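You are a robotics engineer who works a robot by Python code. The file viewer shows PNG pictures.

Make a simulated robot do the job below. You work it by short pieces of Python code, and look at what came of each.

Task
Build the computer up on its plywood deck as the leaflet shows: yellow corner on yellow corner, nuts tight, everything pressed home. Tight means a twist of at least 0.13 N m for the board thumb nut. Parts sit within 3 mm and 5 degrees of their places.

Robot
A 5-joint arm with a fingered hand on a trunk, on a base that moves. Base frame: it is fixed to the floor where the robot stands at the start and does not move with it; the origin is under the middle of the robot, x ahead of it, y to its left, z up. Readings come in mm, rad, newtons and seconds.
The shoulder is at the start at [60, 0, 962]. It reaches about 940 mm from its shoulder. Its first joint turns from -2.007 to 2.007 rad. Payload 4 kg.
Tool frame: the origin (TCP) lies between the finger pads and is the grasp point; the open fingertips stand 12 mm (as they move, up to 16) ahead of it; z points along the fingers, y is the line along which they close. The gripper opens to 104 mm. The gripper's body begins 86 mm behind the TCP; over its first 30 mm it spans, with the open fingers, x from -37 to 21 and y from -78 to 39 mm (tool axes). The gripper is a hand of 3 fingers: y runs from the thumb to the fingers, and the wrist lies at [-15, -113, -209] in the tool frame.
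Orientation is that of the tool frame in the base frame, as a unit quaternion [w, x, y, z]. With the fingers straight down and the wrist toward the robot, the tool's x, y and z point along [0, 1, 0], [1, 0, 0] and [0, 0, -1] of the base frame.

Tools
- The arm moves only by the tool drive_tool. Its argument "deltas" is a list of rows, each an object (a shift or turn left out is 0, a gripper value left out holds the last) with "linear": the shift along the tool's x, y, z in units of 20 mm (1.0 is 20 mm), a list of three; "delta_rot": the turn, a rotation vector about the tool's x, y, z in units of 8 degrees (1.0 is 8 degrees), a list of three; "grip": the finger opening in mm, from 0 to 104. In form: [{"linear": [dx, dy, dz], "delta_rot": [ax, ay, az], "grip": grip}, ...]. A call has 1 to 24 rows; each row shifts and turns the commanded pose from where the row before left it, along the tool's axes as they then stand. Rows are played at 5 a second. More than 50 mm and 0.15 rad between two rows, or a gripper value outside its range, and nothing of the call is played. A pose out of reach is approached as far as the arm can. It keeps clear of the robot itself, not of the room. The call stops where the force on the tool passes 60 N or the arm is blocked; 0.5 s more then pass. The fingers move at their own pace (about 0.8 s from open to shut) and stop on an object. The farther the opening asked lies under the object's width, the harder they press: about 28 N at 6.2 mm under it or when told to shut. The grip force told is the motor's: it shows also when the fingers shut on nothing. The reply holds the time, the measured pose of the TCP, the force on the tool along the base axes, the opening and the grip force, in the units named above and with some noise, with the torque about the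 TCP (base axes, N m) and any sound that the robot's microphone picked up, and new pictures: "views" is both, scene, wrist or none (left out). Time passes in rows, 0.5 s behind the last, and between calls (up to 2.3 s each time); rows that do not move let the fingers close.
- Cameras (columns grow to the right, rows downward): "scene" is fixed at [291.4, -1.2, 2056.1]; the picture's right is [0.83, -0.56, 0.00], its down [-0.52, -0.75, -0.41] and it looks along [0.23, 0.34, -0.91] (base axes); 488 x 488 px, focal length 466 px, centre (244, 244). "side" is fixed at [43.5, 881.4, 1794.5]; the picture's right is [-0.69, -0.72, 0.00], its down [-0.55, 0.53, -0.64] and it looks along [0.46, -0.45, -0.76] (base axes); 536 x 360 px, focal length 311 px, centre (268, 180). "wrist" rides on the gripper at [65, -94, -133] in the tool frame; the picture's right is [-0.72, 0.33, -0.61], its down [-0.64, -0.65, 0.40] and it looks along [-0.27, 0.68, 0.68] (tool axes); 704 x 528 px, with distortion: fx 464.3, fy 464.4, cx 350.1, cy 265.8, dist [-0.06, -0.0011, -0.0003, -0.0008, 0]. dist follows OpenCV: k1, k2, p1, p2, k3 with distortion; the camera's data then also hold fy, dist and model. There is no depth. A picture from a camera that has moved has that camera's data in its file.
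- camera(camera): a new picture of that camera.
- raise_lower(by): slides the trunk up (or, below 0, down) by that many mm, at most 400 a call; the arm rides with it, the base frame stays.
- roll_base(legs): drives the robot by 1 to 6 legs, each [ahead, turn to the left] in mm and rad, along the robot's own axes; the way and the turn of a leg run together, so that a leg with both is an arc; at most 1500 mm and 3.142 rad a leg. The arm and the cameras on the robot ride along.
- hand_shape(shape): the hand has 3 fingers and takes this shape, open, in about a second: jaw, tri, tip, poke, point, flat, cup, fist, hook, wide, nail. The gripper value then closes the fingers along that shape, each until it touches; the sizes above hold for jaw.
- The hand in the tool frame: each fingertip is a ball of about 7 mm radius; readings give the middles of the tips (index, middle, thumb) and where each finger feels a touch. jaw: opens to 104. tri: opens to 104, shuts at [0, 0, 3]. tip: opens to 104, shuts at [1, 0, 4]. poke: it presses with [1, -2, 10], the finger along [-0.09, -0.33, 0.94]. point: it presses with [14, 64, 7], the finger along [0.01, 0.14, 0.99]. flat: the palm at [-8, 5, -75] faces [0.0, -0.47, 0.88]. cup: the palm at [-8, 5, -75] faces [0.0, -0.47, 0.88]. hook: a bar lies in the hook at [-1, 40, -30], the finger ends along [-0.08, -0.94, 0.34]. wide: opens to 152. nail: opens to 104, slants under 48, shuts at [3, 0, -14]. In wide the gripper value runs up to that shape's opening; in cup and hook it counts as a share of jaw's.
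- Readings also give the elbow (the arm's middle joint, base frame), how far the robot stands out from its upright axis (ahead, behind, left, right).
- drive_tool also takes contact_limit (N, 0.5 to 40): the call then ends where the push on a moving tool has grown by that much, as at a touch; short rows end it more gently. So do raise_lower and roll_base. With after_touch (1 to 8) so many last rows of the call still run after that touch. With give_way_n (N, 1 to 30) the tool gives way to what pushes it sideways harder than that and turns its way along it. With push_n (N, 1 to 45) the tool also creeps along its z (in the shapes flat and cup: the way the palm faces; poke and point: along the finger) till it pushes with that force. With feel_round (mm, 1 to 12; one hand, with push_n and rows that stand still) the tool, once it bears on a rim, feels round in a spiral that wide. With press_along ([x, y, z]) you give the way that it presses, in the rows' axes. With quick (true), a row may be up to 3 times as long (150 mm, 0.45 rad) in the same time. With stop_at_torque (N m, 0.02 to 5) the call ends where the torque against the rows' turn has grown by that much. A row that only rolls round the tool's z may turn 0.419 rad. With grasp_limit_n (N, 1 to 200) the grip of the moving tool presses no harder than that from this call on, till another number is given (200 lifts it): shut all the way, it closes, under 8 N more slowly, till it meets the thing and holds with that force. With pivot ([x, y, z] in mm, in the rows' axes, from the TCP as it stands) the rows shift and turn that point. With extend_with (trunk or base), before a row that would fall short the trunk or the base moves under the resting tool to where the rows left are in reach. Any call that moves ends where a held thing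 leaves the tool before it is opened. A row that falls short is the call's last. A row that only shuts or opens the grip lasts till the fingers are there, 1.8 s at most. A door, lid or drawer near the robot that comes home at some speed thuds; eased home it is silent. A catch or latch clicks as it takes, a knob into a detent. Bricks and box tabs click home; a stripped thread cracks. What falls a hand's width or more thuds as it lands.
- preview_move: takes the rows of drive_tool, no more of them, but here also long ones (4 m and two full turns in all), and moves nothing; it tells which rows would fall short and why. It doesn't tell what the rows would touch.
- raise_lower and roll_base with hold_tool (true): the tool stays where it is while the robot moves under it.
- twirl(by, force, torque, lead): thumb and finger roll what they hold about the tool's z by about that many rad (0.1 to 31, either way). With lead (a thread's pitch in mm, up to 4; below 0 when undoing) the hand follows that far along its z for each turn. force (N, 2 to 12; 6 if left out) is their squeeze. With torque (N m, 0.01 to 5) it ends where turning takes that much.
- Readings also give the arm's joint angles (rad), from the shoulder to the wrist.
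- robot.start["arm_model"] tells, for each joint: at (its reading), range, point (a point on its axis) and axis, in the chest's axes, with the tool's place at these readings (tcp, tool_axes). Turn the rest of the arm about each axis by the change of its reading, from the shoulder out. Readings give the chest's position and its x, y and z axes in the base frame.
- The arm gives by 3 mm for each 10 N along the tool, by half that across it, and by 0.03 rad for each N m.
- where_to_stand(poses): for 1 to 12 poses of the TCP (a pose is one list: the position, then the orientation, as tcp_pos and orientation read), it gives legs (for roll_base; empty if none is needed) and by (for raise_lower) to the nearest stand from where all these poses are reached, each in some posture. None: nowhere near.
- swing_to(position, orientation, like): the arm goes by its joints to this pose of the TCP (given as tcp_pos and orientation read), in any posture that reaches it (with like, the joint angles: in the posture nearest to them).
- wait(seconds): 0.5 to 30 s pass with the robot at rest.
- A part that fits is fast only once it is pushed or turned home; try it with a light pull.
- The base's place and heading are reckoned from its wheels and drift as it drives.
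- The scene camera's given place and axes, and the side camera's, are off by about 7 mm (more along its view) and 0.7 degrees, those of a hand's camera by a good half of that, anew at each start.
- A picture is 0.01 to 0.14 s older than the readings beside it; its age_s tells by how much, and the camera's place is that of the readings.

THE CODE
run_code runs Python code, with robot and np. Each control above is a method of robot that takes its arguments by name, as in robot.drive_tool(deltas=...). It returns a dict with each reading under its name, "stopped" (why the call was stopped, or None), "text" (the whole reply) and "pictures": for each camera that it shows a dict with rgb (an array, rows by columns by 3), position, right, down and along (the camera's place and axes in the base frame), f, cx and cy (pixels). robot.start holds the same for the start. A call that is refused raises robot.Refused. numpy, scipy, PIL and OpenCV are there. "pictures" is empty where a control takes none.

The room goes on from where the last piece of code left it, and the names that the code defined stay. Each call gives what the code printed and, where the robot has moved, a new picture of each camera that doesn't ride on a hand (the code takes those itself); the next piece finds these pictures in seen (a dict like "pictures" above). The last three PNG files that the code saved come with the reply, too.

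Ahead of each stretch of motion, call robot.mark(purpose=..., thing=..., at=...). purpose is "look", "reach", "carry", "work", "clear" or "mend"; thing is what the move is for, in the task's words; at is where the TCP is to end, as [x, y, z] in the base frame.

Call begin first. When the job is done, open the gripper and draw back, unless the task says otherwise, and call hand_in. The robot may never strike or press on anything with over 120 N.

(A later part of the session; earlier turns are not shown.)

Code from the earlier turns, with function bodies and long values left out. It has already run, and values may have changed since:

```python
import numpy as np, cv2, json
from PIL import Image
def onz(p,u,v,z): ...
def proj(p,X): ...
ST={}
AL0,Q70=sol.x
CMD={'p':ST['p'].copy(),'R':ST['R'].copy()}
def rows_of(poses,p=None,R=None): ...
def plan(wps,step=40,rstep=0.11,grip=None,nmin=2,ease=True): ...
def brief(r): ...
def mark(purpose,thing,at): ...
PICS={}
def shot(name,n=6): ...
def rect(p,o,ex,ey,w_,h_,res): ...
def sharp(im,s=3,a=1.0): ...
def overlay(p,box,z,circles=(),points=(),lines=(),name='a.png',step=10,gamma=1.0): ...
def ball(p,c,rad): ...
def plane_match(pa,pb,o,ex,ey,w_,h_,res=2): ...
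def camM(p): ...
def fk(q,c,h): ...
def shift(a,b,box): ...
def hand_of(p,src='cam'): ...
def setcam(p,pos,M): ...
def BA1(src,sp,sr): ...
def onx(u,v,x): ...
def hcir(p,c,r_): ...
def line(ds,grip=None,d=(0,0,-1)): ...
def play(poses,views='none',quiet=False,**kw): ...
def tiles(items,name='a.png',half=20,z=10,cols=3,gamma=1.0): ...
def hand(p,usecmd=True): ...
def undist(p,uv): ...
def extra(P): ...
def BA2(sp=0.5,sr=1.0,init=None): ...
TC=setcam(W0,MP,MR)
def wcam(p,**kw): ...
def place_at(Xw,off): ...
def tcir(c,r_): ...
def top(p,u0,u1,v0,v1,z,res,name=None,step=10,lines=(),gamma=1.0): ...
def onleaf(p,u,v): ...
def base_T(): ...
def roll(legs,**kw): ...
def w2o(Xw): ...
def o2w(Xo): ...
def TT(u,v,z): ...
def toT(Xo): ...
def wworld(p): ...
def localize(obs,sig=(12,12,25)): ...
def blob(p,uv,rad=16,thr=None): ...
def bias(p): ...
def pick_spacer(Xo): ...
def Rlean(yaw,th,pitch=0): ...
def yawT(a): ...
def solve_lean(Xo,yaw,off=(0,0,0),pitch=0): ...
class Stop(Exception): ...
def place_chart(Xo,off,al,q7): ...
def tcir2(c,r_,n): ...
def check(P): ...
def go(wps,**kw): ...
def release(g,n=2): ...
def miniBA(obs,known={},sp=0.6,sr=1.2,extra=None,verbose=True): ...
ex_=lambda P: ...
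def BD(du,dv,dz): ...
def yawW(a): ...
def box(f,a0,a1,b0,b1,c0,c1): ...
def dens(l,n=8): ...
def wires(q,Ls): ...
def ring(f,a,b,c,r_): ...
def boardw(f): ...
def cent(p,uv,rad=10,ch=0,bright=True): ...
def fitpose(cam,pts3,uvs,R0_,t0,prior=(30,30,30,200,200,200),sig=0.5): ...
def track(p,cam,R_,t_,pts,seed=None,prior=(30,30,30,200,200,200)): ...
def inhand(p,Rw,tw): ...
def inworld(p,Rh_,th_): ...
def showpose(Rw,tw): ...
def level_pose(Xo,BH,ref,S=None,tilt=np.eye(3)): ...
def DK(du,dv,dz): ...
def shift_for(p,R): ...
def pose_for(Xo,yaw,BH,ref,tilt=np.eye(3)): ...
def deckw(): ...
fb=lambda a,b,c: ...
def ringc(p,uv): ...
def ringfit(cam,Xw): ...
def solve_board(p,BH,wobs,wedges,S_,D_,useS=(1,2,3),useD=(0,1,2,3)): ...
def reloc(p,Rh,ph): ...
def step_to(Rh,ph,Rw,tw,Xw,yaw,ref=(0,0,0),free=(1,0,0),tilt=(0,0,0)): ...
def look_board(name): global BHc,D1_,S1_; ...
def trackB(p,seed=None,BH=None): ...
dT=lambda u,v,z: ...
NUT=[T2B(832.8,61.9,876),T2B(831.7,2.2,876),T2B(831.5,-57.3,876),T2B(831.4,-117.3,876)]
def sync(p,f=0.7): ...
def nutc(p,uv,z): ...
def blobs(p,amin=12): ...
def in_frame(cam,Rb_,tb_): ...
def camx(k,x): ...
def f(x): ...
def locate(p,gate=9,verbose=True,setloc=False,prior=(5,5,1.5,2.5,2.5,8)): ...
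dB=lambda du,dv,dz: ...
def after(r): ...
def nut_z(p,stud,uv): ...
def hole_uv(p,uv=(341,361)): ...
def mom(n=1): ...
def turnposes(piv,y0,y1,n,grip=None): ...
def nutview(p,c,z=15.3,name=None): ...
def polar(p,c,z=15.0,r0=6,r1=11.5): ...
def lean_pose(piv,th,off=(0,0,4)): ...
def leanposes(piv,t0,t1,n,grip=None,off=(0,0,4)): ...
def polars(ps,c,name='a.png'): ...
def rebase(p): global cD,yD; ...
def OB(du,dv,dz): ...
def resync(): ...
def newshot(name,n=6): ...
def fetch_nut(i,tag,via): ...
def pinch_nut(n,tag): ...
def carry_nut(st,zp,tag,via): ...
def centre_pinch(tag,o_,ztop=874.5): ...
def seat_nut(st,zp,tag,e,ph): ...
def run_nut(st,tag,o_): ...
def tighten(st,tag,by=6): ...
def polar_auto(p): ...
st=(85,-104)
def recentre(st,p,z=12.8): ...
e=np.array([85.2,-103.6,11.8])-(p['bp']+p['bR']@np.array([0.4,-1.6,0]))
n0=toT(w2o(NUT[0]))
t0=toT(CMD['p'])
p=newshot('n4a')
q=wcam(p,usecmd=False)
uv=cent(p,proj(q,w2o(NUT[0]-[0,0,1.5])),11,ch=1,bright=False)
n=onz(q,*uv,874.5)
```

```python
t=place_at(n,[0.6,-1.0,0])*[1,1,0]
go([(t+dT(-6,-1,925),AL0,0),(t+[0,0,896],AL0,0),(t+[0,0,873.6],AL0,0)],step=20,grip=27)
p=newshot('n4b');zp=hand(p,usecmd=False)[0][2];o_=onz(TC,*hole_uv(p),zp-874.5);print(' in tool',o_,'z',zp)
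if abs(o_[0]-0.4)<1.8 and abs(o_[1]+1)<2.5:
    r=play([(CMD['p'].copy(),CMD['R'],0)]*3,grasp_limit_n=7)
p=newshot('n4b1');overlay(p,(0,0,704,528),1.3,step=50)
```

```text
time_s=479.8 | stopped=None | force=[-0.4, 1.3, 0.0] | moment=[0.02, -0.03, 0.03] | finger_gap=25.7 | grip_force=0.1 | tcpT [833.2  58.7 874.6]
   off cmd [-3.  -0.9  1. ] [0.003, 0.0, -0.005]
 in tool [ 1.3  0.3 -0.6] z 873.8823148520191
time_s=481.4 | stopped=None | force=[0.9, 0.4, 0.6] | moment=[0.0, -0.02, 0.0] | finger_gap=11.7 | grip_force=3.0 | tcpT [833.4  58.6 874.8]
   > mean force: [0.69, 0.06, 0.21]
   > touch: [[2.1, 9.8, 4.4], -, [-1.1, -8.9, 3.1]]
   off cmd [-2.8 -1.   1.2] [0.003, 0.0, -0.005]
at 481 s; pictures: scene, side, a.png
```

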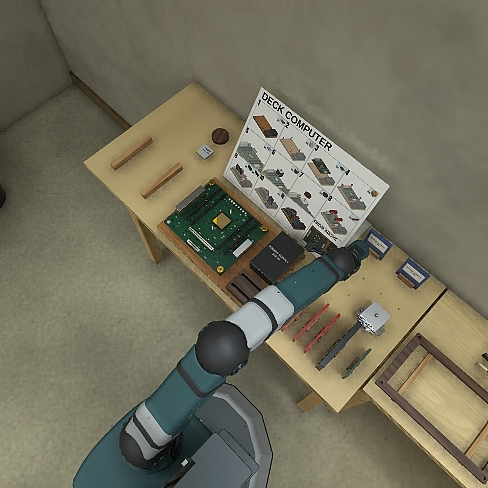

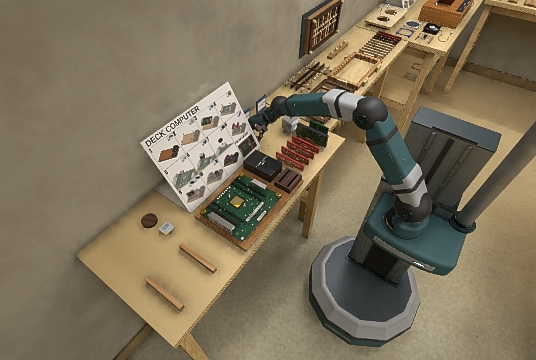

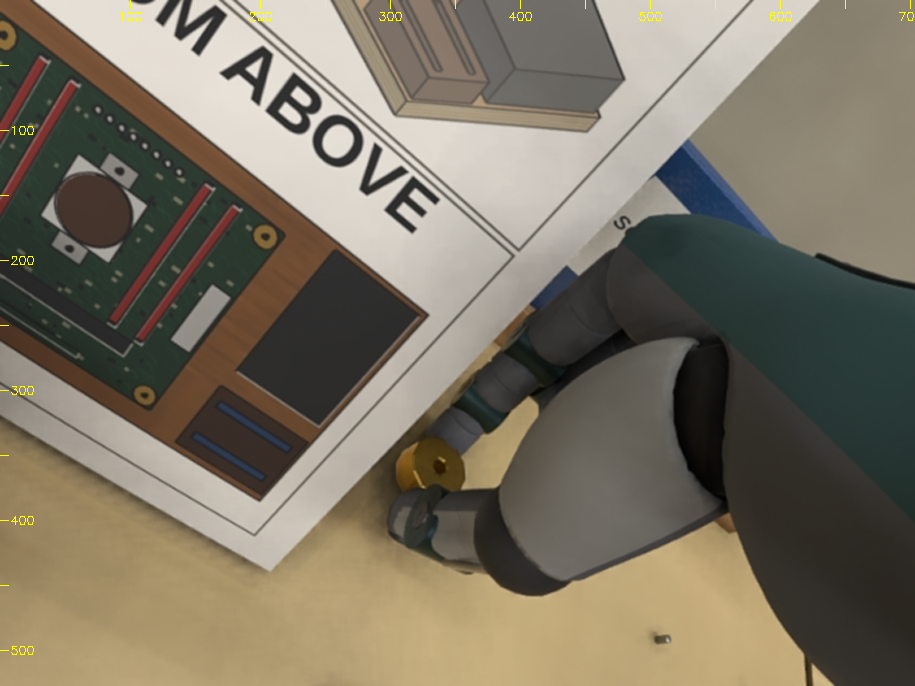

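```python
r=play([(CMD['p'].copy(),CMD['R'],0)]*1,grasp_limit_n=8)
assert r['grip_force']>5.5
st=(-85,104)
p,e=carry_nut(st,zp,'n4',[(812,57,948),(762,68,968),(680,230,965),(600,420,955)])
```

```text
time_s=481.7 | stopped=None | force=[1.7, -0.5, -0.7] | moment=[-0.03, 0.0, -0.02] | finger_gap=11.9 | grip_force=3.9 | tcpT [833.5  58.6 874.9]
   > mean force: [0.94, 0.48, -0.24]
   > touch: [[1.7, 9.7, 5.3], -, [-1.0, -9.1, 3.6]]
   off cmd [-2.7 -1.   1.3] [0.003, 0.0, -0.005]
Traceback (most recent call last):
  File "code120", line 2, in <module>
    assert r['grip_force']>5.5
           ^^^^^^^^^^^^^^^^^^^
AssertionError
at 482 s; pictures: scene, side
```

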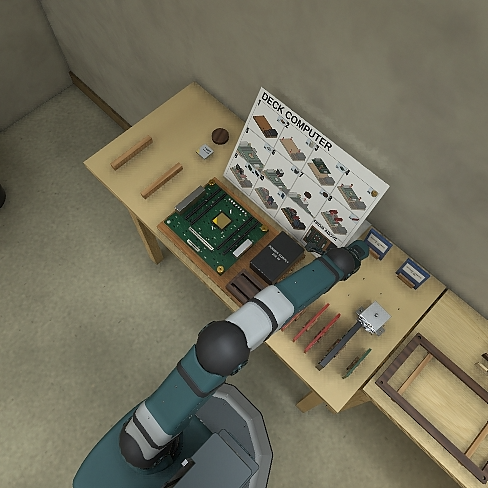

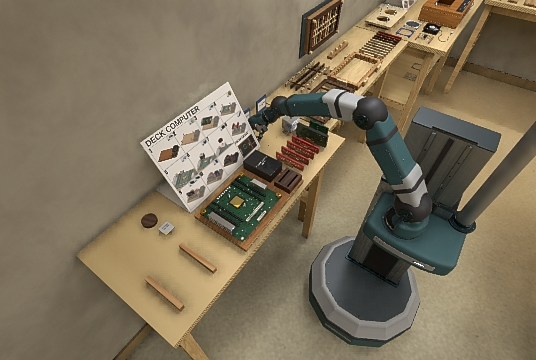

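```python
p=newshot('n4b2');print(ST['r']['fingertips'],onz(TC,*hole_uv(p),zp-874.5))
tiles([(PICS[k],(330,365),[],[]) for k in ['n4b','n4b1','n4b2']],half=50,z=5,cols=3,gamma=0.7)
```

```text
[[0.9, 14.2, 5.2], [-9.3, -2.9, -54.0], [-0.5, -14.7, 2.9]] [ 1.7 -0.8 -0.6]
at 482 s; pictures: a.png
```

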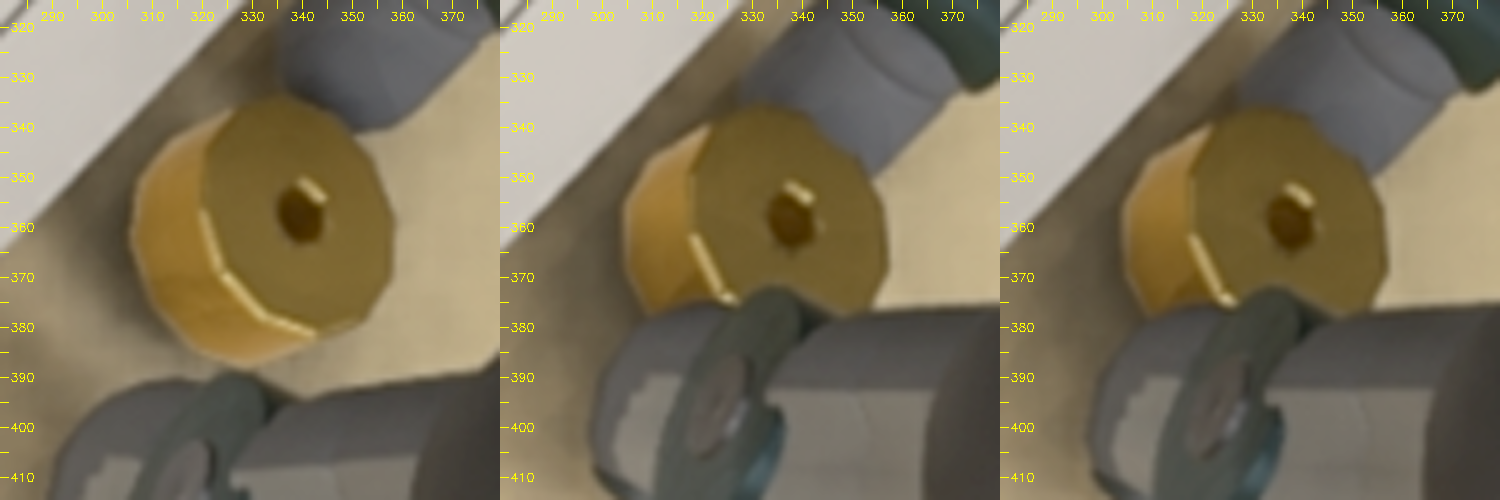

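```python
st=(-85,104);tgt=place_at(OB(*st,16),[0,0,zp-860]);mark('carry','board thumb nut',tgt-[0,0,16])
t0=toT(CMD['p'])
r=go([(TT(t0[0],t0[1],896),AL0,0)],step=10)
p=newshot('n4b3');print(ST['r']['fingertips'],onz(TC,*hole_uv(p),zp-874.5))
tiles([(PICS[k],(330,365),[],[]) for k in ['n4b2','n4b3']],half=50,z=5,cols=2,gamma=0.7)
```

```text
time_s=482.9 | stopped=None | force=[0.2, 1.5, -0.4] | moment=[0.02, -0.02, 0.0] | finger_gap=12.5 | grip_force=3.6 | tcpT [834.6  58.9 897.3]
   > touch: [[2.1, 9.0, 4.2], -, [0.4, -9.0, 3.0]]
   off cmd [-1.7 -0.5  1.3] [0.003, 0.0, -0.005]
[[0.9, 14.2, 5.2], [-9.6, -2.8, -55.0], [1.2, -14.9, 3.7]] [ 2.1 -0.8 -0.6]
at 483 s; pictures: scene, side, a.png
```

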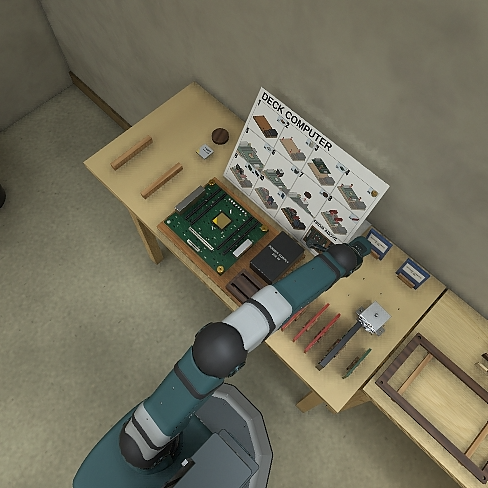

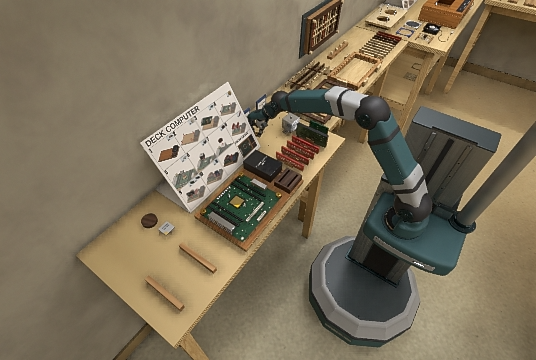

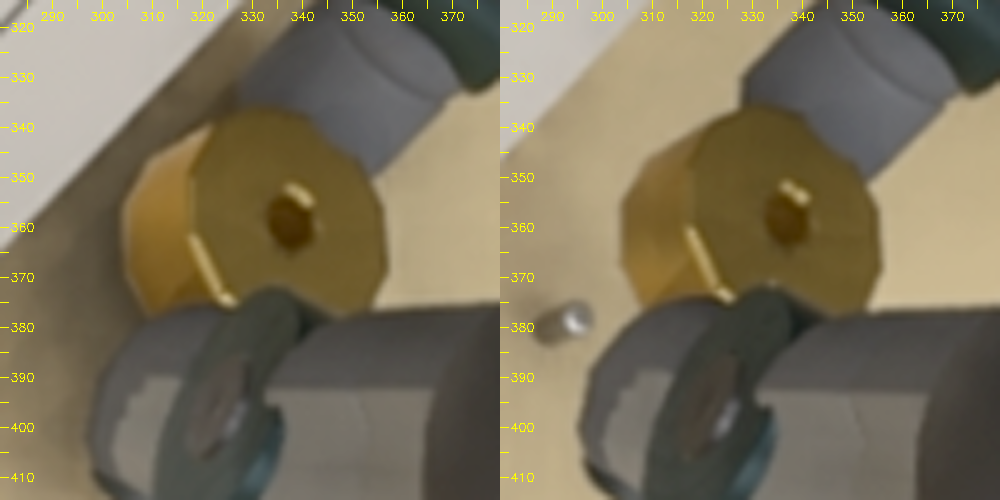

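```python
tgt=place_at(OB(*st,16),[2.0,-0.8,zp-860])
go([(TT(*v),AL0,0) for v in [(812,58,940),(760,68,966),(680,230,965),(600,420,955)]]+[(tgt+[0,0,14],AL0,0),(tgt,AL0,0)],step=38)
p=newshot('n4c');ph,Rh=locate(p);uv=hole_uv(p);o_=onz(TC,*uv,zp-874.5);e=np.array([*st,0])-(ph+Rh@(o_*[1,1,0]+[0,0,14]));print(' in tool',o_,'to go',e)
overlay(p,(260,320,380,410),7,lines=[hcir(p['bcam'],[*st,7.8],2),hcir(p['bcam'],[*st,0],5.5),tcir(o_-[0,0,0.6],9)],gamma=0.8,step=5)
overlay(p,(0,0,704,528),1.3,step=50,name='b.png')
```

```text
time_s=487.0 | stopped=None | force=[0.2, 0.0, -0.3] | moment=[0.01, 0.01, 0.06] | finger_gap=11.1 | grip_force=4.0 | tcpT [571.8 495.8 924.1]
   > touch: [[0.9, 8.5, 4.1], -, [0.1, -8.3, 4.1]]
   off cmd [ 0.8  2.9 -0.9] [-0.001, -0.002, 0.002]
  located with 4 chips, rms 0.04 shift [ 0.5  0.9 -0.1  0.2 -0.1 -0.9] hand [-82.1 105.   29. ]
 in tool [ 2.  -1.8 -0.6] to go [ -0.2  -1.3 -15. ]
at 487 s; pictures: scene, side, a.png, b.png
```

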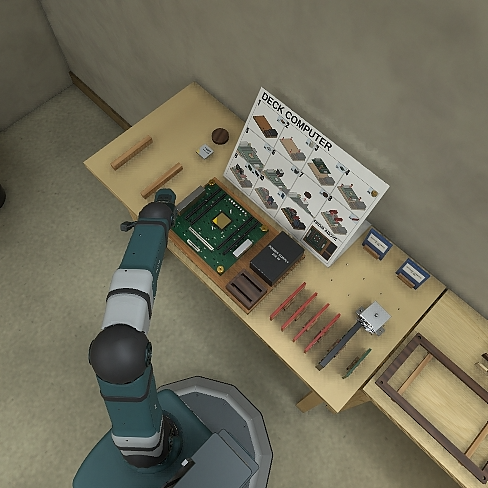

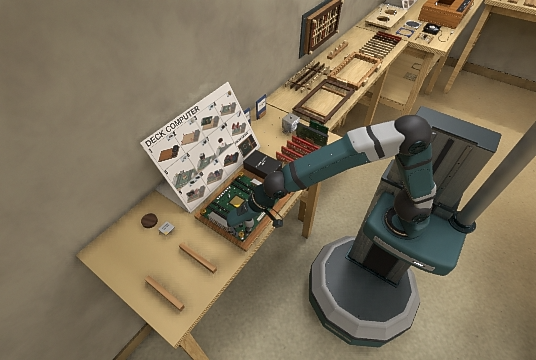

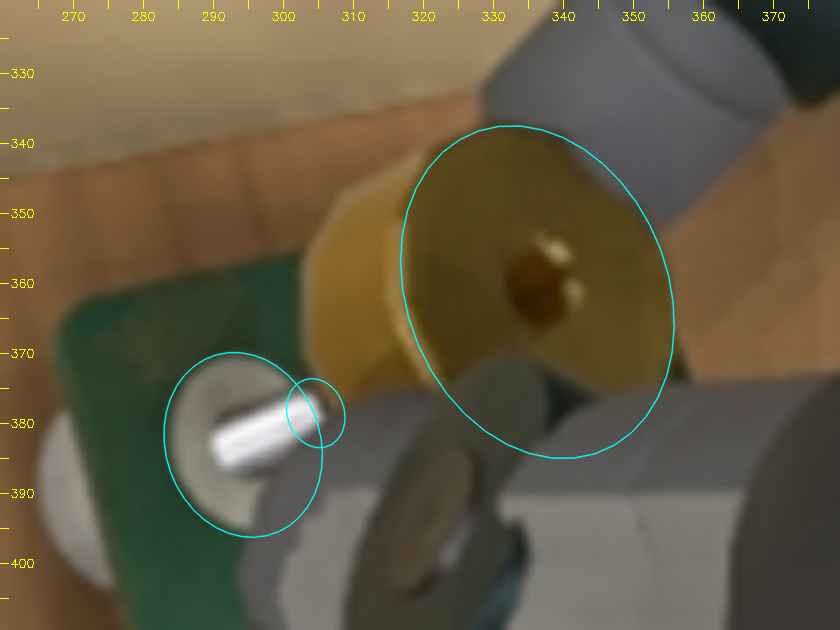

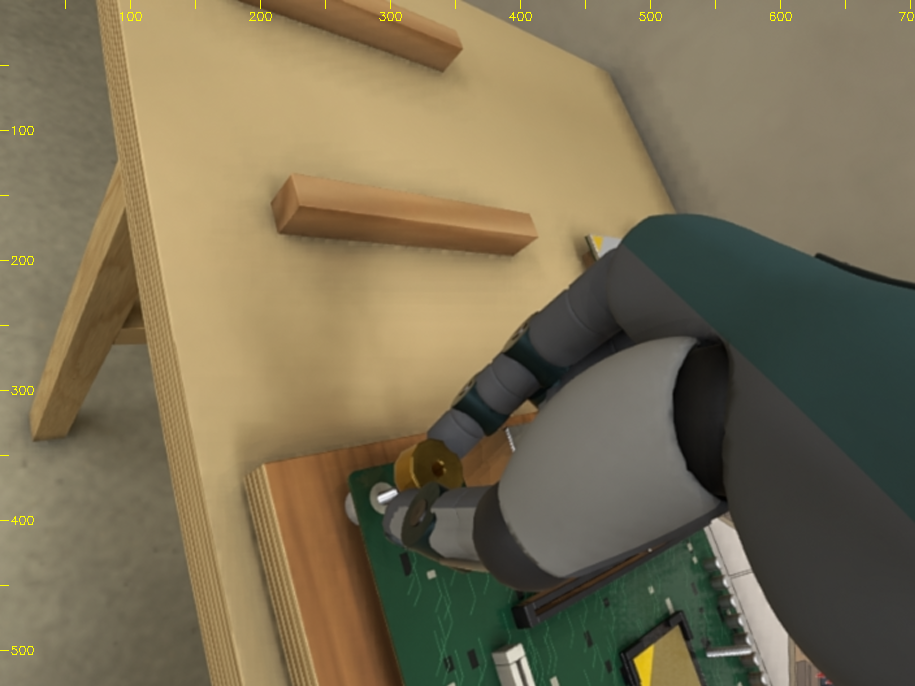

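```python
p=seat_nut(st,zp,'n4',e,p['bp'])
```

```text
located with 4 chips, rms 0.08 shift [ 0.4  1.1 -0.2  0.1  0.1 -2.3] hand [-82.2 103.6  26.4]
 in tool [ 2.  -1.3 -0.6] to go [ -0.6  -0.2 -12.4]
time_s=491.0 | stopped=stopped in row 14: the force on the tool changed by as much as was asked; the commanded pose now lies on the row's line, as far along as the tool got | force=[-1.0, -0.5, 1.5] | moment=[0.03, -0.03, -0.03] | finger_gap=10.7 | grip_force=4.6 | tcpT [569.6 493.9 912.7]
   > touch: [[0.8, 8.5, 4.2], -, [-0.3, -9.2, 2.7]]
   > stopped in row 14: the force on the tool changed by as much as was asked; the commanded pose now lies on the row's line, as far along as the tool got
   off cmd [-0.7  2.2  0. ] [-0.001, -0.002, 0.004]
  located with 3 chips, rms 0.03 shift [ 0.  -0.4  0.1 -0.1 -0.  -0.1] hand [-83.7 103.1  17.2]
 in tool [ 2.  -1.4 -0.6] to go [ 1.1  0.3 -3.4]
at 491 s; pictures: scene, side, n4e.png
```

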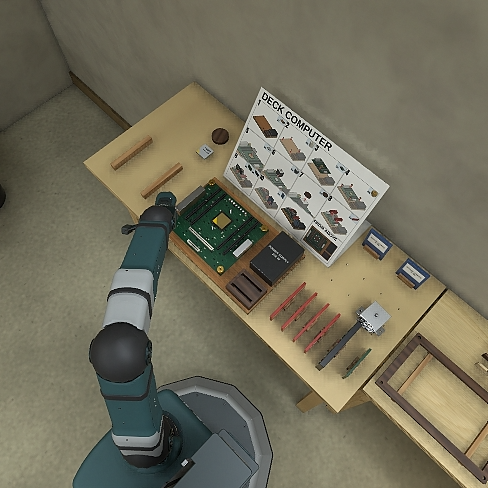

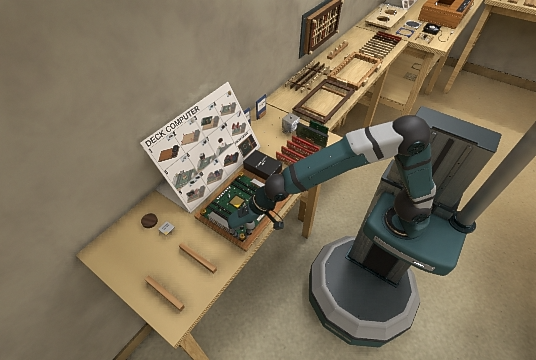

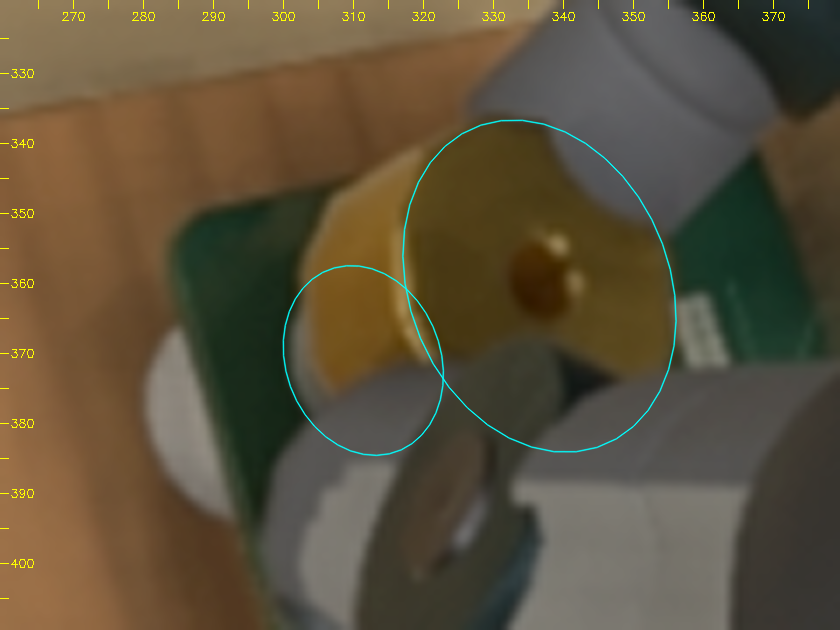

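```python
mark('work','board thumb nut',CMD['p']-[0,0,4])
play([(CMD['p']+CMD['R']@np.array([1.0,-0.2,0.3]),CMD['R'],None)],quiet=True)
r=after(robot.twirl(by=22,force=7,lead=1.0))
p=newshot('n4f');locate(p);print(' nut top',nut_z(p,st,hole_uv(p)),hole_uv(p),'in tool',onz(TC,*hole_uv(p),p['bp'][2]-14.6));overlay(p,(270,310,390,420),5,gamma=0.8,step=5)
```

```text
time_s=546.0 | stopped=the wrist has no room to roll | force=[0.6, -0.1, 7.9] | moment=[0.04, 0.01, 0.0] | finger_gap=5.3 | grip_force=8.6 | tcpT [570.7 494.  908.2]
   > mean force: [0.57, 1.86, 4.73]
   > touch: [[1.8, 8.5, 5.4], -, [0.3, -8.7, 1.6]]
   > fingers rolled: 19.548
   > strokes: 25
   > stopped: the wrist has no room to roll
  located with 4 chips, rms 0.05 shift [ 0.  -0.7 -0.2 -0.  -0.8  0.6] hand [-83.1 103.3  12.5]
 nut top [-85.  103.6  14.2] (339.2235161163522, 359.819133254717) in tool [ 1.7 -1.4 -2.1]
at 546 s; pictures: scene, side, a.png
```

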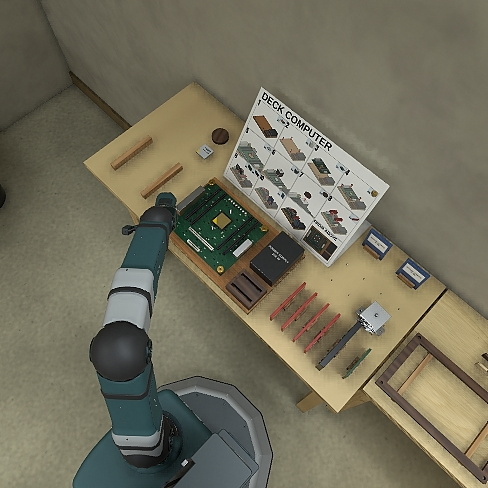

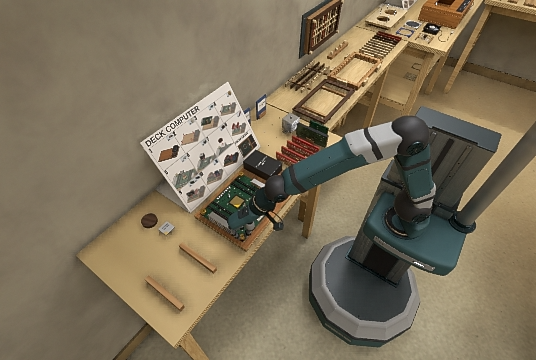

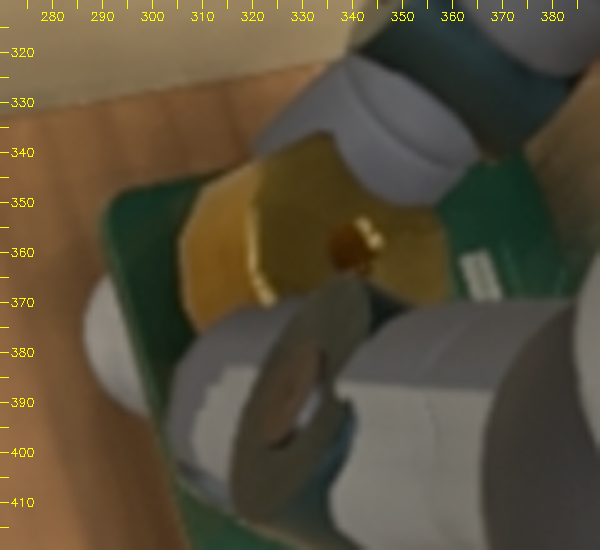

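```python
play([(CMD['p']+CMD['R']@np.array([0.4,0,-1.0]),CMD['R'],None)],quiet=True)
r,p=tighten(st,'n4',by=3)
```

```text
time_s=551.5 | stopped=it turns too hard, or the strokes slip, at about 0.13 N m | force=[0.0, -0.1, -0.4] | moment=[0.01, -0.01, -0.02] | finger_gap=14.9 | grip_force=0.0 | tcpT [570.3 493.5 908.7]
   > touch: [-, -, [0.2, -10.3, 3.1]]
   > fingers rolled: 1.134
   > strokes: 2
   > stopped: it turns too hard, or the strokes slip, at about 0.13 N m
[[1.2, 14.7, 4.3], [-7.8, -2.1, -52.3], [0.2, -16.8, 2.5]]
  located with 4 chips, rms 0.03 shift [ 0.1  0.   0.1 -0.  -0.2 -1.6] hand [-83.4 103.5  13.5]
 nut top [-85.  104.   14.3] (338.1456555904805, 360.02000074839094)
at 551 s; pictures: scene, side, n4g.png
```

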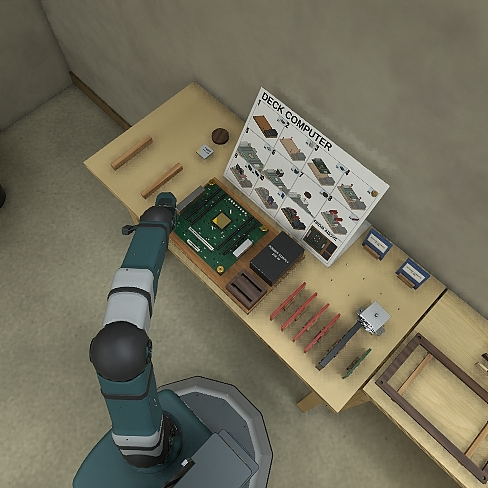

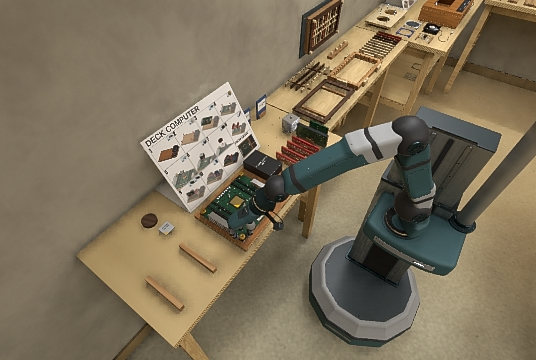

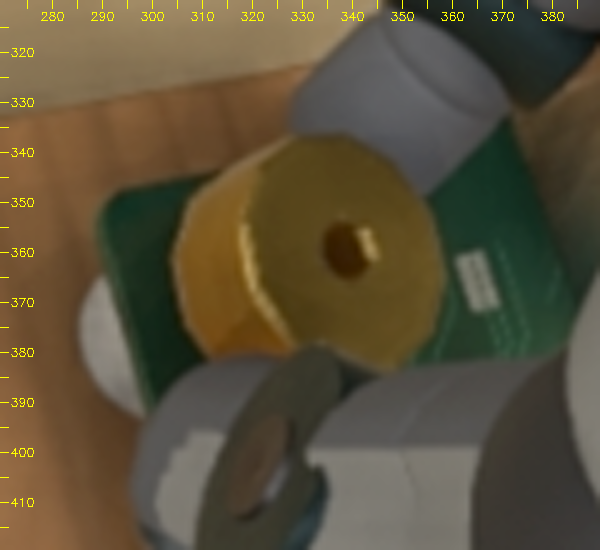

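```python
play([(CMD['p']+CMD['R']@np.array([0,0,1.4]),CMD['R'],None)],quiet=True)
r,p=tighten(st,'n4',by=2)
```

```text
time_s=559.1 | stopped=it turns too hard, or the strokes slip, at about 0.14 N m | force=[0.2, 0.1, -0.2] | moment=[0.01, 0.02, 0.01] | finger_gap=19.2 | grip_force=0.0 | tcpT [571.2 495.7 907.9]
   > mean force: [0.39, -1.81, 0.52]
   > touch: [-, -, [2.3, -12.1, 2.2]]
   > fingers rolled: 0.942
   > strokes: 2
   > stopped: it turns too hard, or the strokes slip, at about 0.14 N m
[[0.0, 13.6, 3.2], [-8.4, -3.3, -51.1], [-1.0, -17.6, 2.9]]
  located with 4 chips, rms 0.03 shift [ 1.7 -0.4  0.2  0.1  0.6 -6.4] hand [-81.2 104.4  12.5]
 nut top [-85.  104.1  14.2] (335.90755319148934, 362.7459574468085)
at 559 s; pictures: scene, side, n4g.png
```

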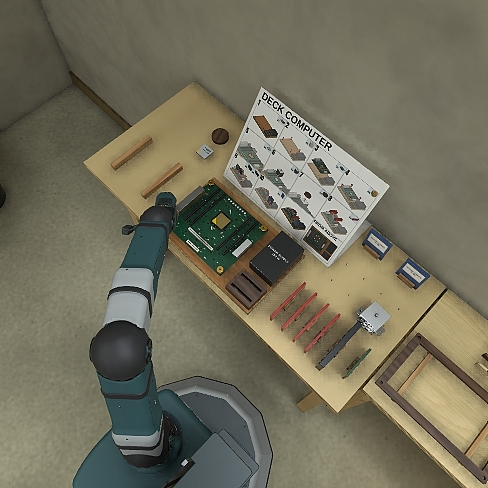

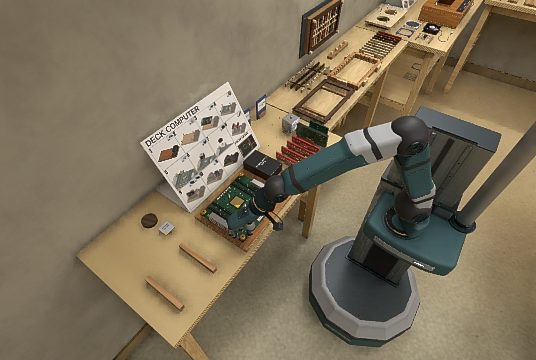

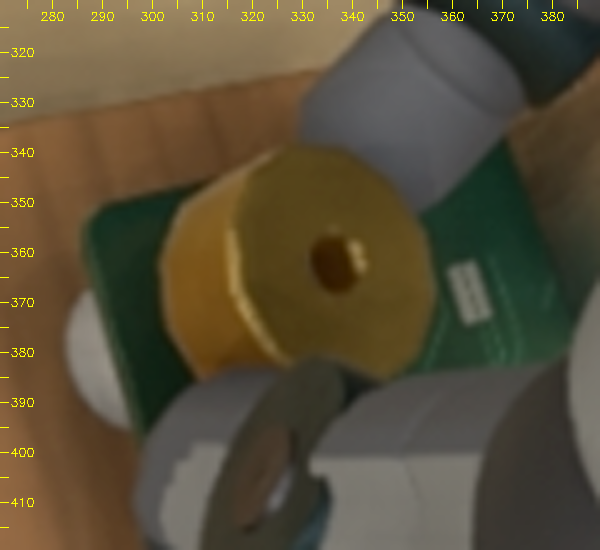

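```python
e=np.array([*st,12.1])-(p['bp']+p['bR']@np.array([0.8,-1.2,0]));print(e)
resync();play([(CMD['p']+dB(0.9*e[0],0.9*e[1],e[2]),CMD['R'],None)],quiet=True)
p=newshot('tmp2');locate(p);print(' nut in tool',p['bR'].T@(np.array([*st,14])-p['bp']))
r,p=tighten(st,'n4',by=2)
```

```text
[-2.3 -0.2 -0.4]
  located with 4 chips, rms 0.07 shift [ 2.  -0.6  0.1  0.4  0.3 -5.9] hand [-83.2 103.6  12.4]
 nut in tool [ 1.5 -1.  -1.6]
time_s=566.8 | stopped=it turns too hard, or the strokes slip, at about 0.14 N m | force=[0.7, 0.8, -0.8] | moment=[0.0, -0.02, 0.01] | finger_gap=20.0 | grip_force=0.1 | tcpT [568.  494.8 908.2]
   > mean force: [0.14, -0.57, 0.17]
   > fingers rolled: 1.117
   > strokes: 2
   > stopped: it turns too hard, or the strokes slip, at about 0.14 N m
[[0.0, 15.3, 2.4], [-9.1, -3.5, -48.2], [-0.4, -16.7, 3.6]]
  located with 4 chips, rms 0.04 shift [ 1.8 -0.5 -0.   0.4  0.6 -4.7] hand [-83.6 103.8  12.7]
 nut top [-85.  104.   14.2] (340.07140218676125, 359.94651300236404)
at 567 s; pictures: scene, side, n4g.png
```

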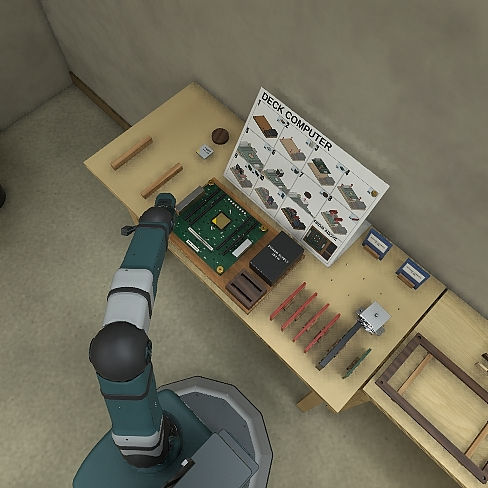

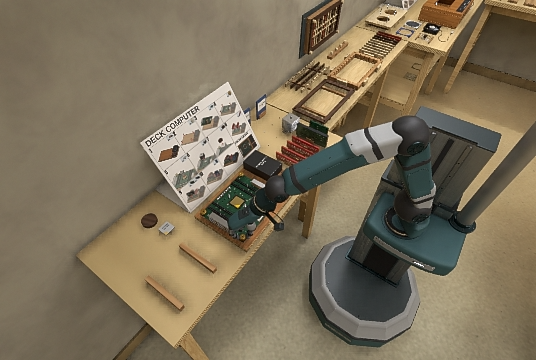

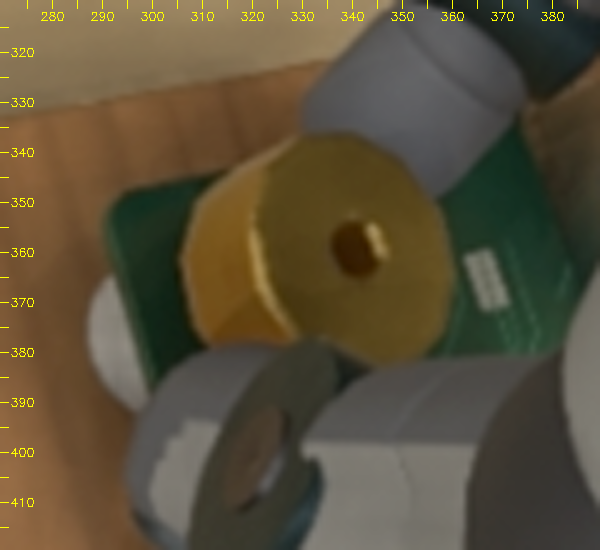

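```python
play([(CMD['p']+CMD['R']@np.array([0,0.8,1.0]),CMD['R'],None)],quiet=True)
r,p=tighten(st,'n4',by=2)
```

```text
time_s=575.0 | stopped=it turns too hard, or the strokes slip, at about 0.10 N m | force=[-0.1, 0.3, 1.8] | moment=[-0.04, 0.01, 0.04] | finger_gap=13.6 | grip_force=0.1 | tcpT [569.7 494.9 906.8]
   > mean force: [-0.45, -0.78, 3.95]
   > fingers rolled: 1.92
   > strokes: 2
   > stopped: it turns too hard, or the strokes slip, at about 0.10 N m
[[2.2, 13.7, 3.2], [-8.2, -2.9, -50.0], [-1.8, -17.1, 2.8]]
  located with 4 chips, rms 0.06 shift [ 1.7  1.1  0.4  0.4  0.  -9.5] hand [-82.2 104.8  12.1]
 nut top [-85.1 104.5  15. ] (339.63380361173813, 361.1456546275395)
at 575 s; pictures: scene, side, n4g.png
```

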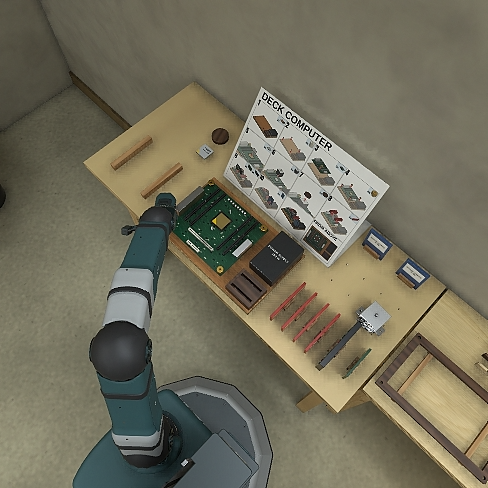

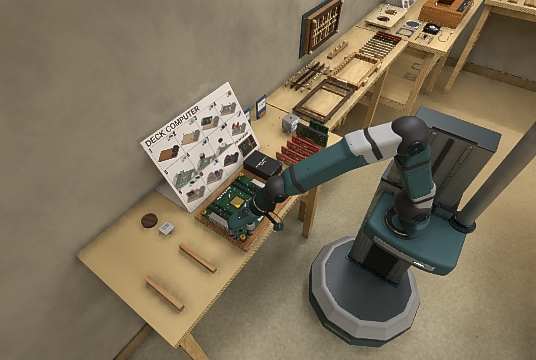

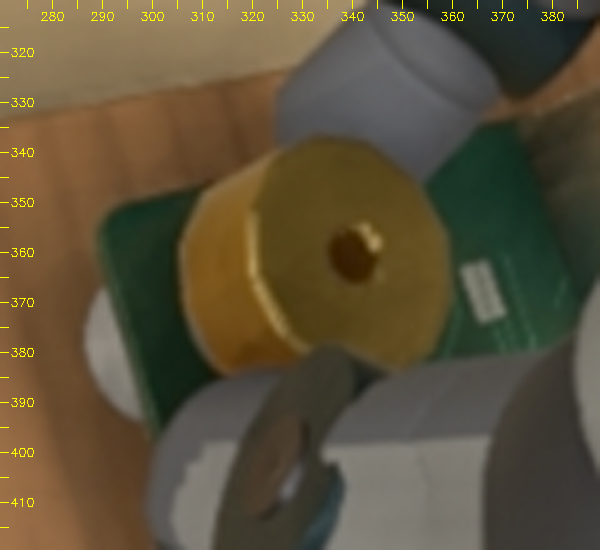

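```python
PICS['n4g4']=PICS['n4g']
play([(CMD['p']+CMD['R']@np.array([0,0,-0.5]),CMD['R'],None)],quiet=True)
r,p=tighten(st,'n4',by=2)
def nuttop(p,st,z=14.3):
    c=p['bcam'];h=onz(c,*hole_uv(p),z);return rect(c,h+[13,13,0],np.array([0,-1.,0]),np.array([-1.,0,0]),26,26,18)
Image.fromarray(np.hstack([nuttop(PICS[k],st) for k in['n4f','n4g4','n4g']])).save('a.png')
```

```text
time_s=584.5 | stopped=None | force=[-1.1, 0.8, 4.3] | moment=[-0.05, 0.07, 0.02] | finger_gap=0.7 | grip_force=0.0 | tcpT [568.6 494.2 908.8]
   > mean force: [-1.38, -0.36, 5.23]
   > fingers rolled: 2.409
   > strokes: 3
[[7.6, 12.5, 4.4], [-8.4, -2.5, -47.9], [-8.2, -14.4, 5.0]]
  located with 4 chips, rms 0.04 shift [ 2.8  1.3 -0.   0.4  0.7 -9.5] hand [-81.8 104.2  12.6]
 nut top [-85.1 104.5  15.3] (338.1136461937716, 360.1488610149942)
at 585 s; pictures: scene, side, n4g.png, a.png
```

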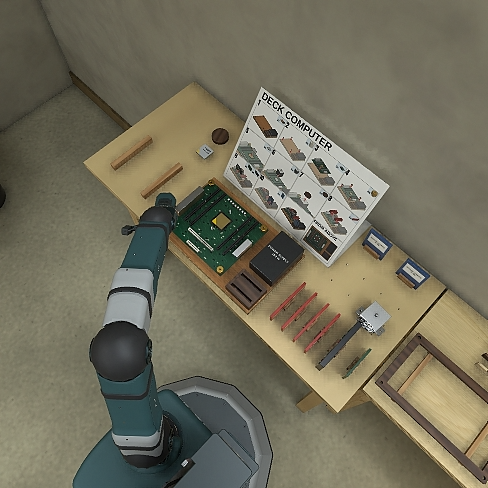

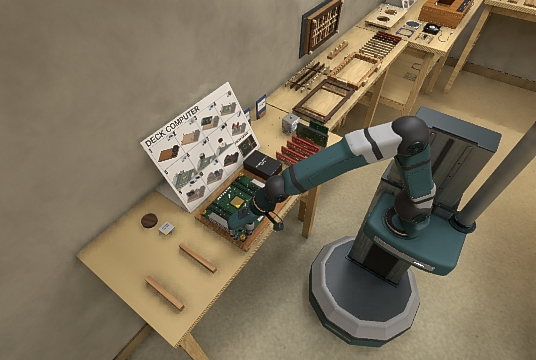

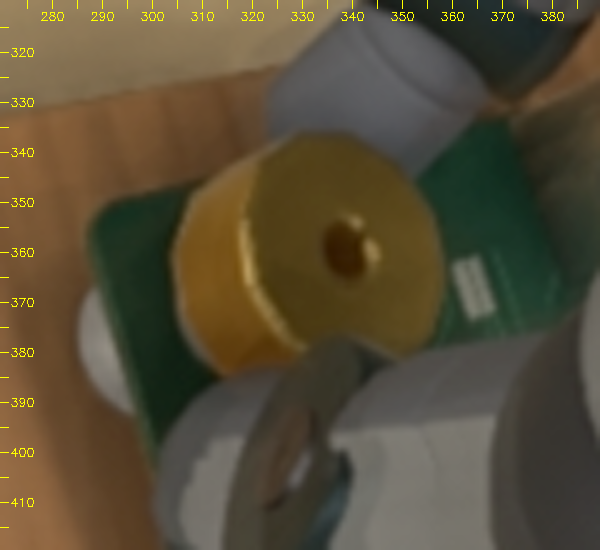

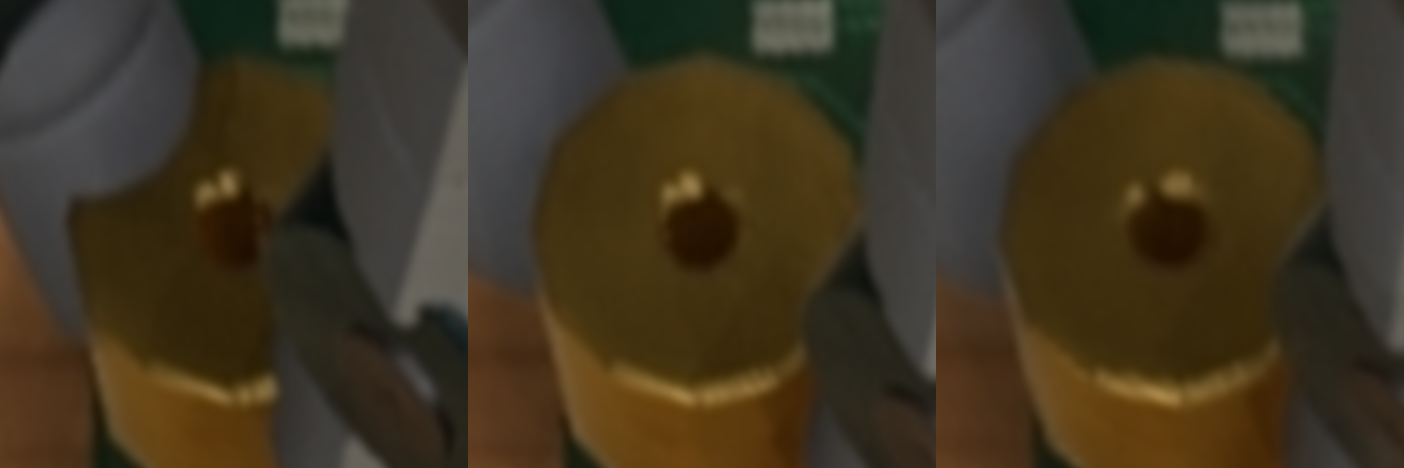

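```python
PICS['n4g5']=PICS['n4g'];ims=[]
for k in['n4e','n4f','tmp2','n4g4','n4g5']:
    q=PICS[k];locate(q,prior=(8,8,3,2.5,2.5,20));c=q['bcam']
    ims.append(overlay(q,(280,325,380,405),5,lines=[hcir(c,[*st,14.3],9),hcir(c,[*st,14.3],1.7),hcir(c,[*st,0],5.5),proj(c,np.array([[-95,100,0],[-95,114,0],[-70,114,0]]))],name=None,step=5,gamma=0.7))
ims.append(ims[0]*0)
Image.fromarray(np.vstack([np.hstack(ims[:3]),np.hstack(ims[3:])])).save('a.png')
```

```text
located with 3 chips, rms 0.03 shift [-0.  -0.3  0.2 -0.1  0.1 -0.2] hand [-83.7 103.2  17.3]
  located with 4 chips, rms 0.05 shift [ 0.  -0.7 -0.2 -0.  -0.9  0.6] hand [-83.1 103.3  12.5]
  located with 4 chips, rms 0.07 shift [ 2.  -0.5  0.   0.3  0.2 -6. ] hand [-83.2 103.6  12.4]
  located with 4 chips, rms 0.06 shift [ 1.7  1.1  0.4  0.4  0.1 -9.5] hand [-82.3 104.8  12.1]
  located with 4 chips, rms 0.04 shift [ 2.8  1.3 -0.   0.3  0.7 -9.6] hand [-81.8 104.2  12.6]
at 585 s; pictures: a.png
```

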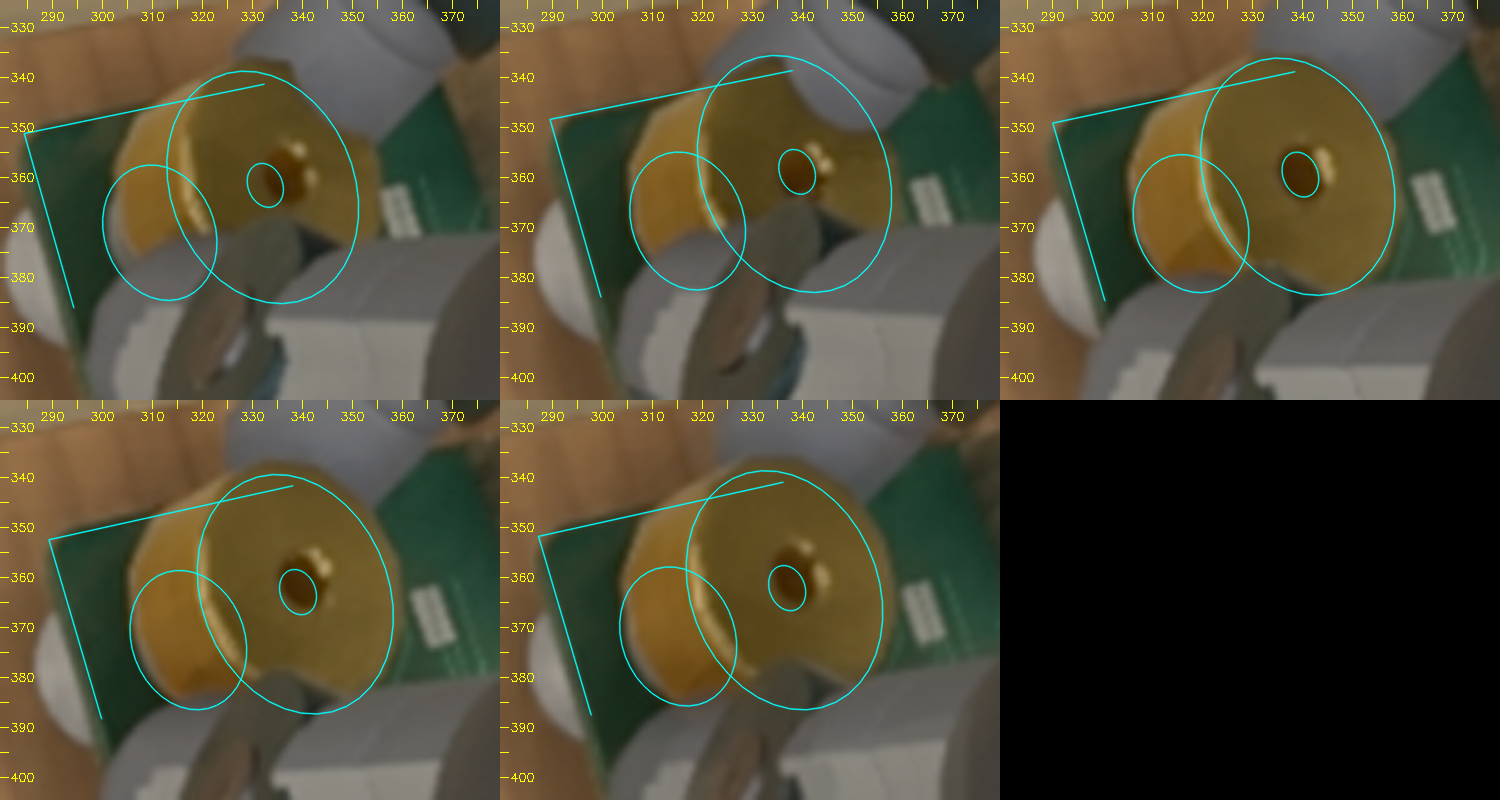

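```python
p=PICS['n4g5'];e=np.array([*st,13.6])-(p['bp']+p['bR']@np.array([1.2,-1.5,0]));print(e)
resync();r=play([(CMD['p']+dB(e[0],e[1],1.8),CMD['R'],27),(CMD['p']+dB(e[0],e[1],1.8),CMD['R'],27)])
q=newshot('n4h');locate(q,prior=(8,8,3,2.5,2.5,20));c=q['bcam'];print(r['fingertips'])
overlay(q,(280,325,380,405),7,lines=[hcir(c,[*st,14.3],9),hcir(c,[*st,14.3],1.7),hcir(c,[*st,0],5.5),proj(c,np.array([[-95,100,0],[-95,114,0],[-70,114,0]]))],step=5,gamma=0.7)
```

```text
[-1.3 -0.1  1. ]
time_s=585.4 | stopped=None | force=[0.1, -0.7, 0.4] | moment=[0.02, 0.02, -0.01] | finger_gap=27.9 | grip_force=0.0 | tcpT [567.6 493.4 907.5]
   off cmd [-0.1 -0.3 -1.6] [-0.001, -0.001, -0.0]
  located with 2 chips, rms 0.0 shift [ 3.   0.7 -0.3  0.1  0.1 -2.8] hand [-83.1 104.3  12.2]
[[0.1, 19.9, 4.4], [-8.4, -2.5, -47.9], [-0.2, -20.8, 3.6]]
at 585 s; pictures: scene, side, a.png
```

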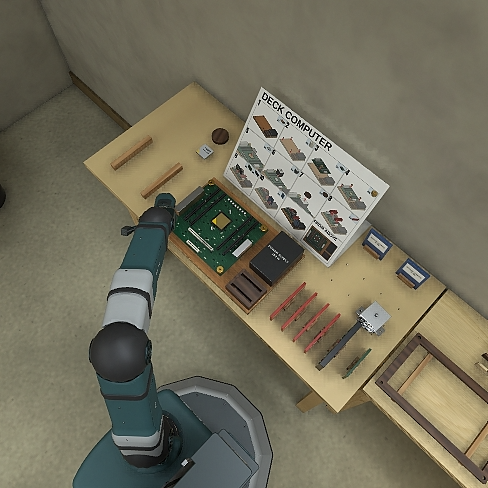

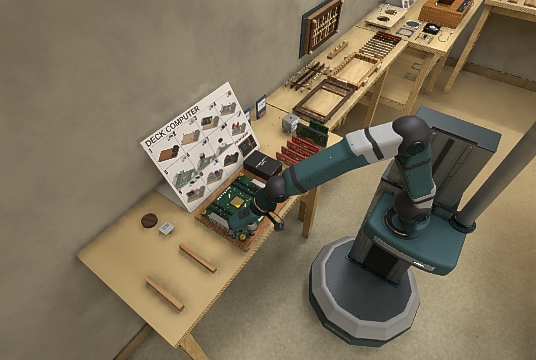

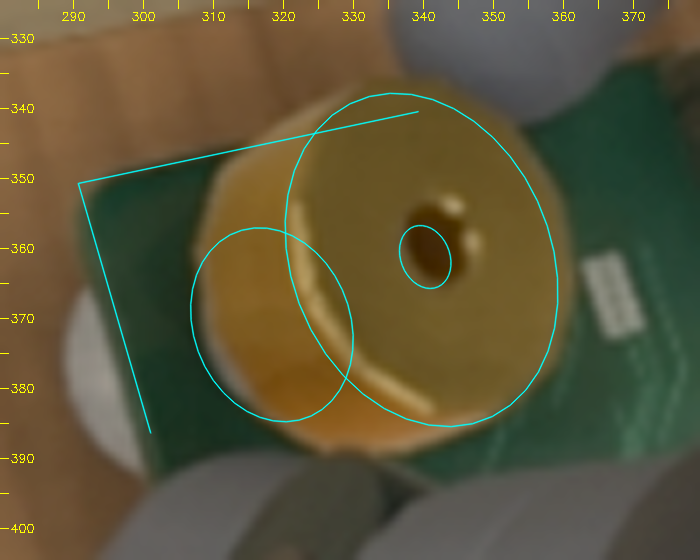

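```python
mark('mend','board thumb nut',CMD['p'])
play([(CMD['p']+dB(0,0,0.9),CMD['R'],None)],quiet=True)
r,p=tighten(st,'n4',by=8)
q=p;PICS['n4g6']=p;locate(q,prior=(8,8,3,2.5,2.5,20));c=q['bcam']
overlay(q,(280,325,380,405),7,lines=[hcir(c,[*st,14.3],9),hcir(c,[*st,14.3],1.7),hcir(c,[*st,0],5.5),proj(c,np.array([[-95,100,0],[-95,114,0],[-70,114,0]]))],step=5,gamma=0.7,name='n4g.png')
```

```text
time_s=593.4 | stopped=it turns too hard, or the strokes slip, at about 0.17 N m | force=[0.2, 0.4, -0.5] | moment=[0.01, -0.04, 0.0] | finger_gap=24.0 | grip_force=0.1 | tcpT [566.7 494.8 910. ]
   > mean force: [0.01, -0.36, 0.07]
   > fingers rolled: 0.96
   > strokes: 2
   > stopped: it turns too hard, or the strokes slip, at about 0.17 N m
[[1.0, 17.6, 4.5], [-7.8, -3.1, -51.6], [1.2, -19.0, 2.6]]
  located with 2 chips, rms 0.01 shift [ 4.   0.2 -0.9  0.4  0.7 -1.2] hand [-83.1 104.7  13.8]
 nut top [-85.  104.4  15.3] (339.29024577572966, 361.6136712749616)
  located with 2 chips, rms 0.0 shift [ 4.1  0.3 -1.1  0.1  0.2 -1.6] hand [-83.  104.7  13.6]
at 593 s; pictures: scene, side, n4g.png
```

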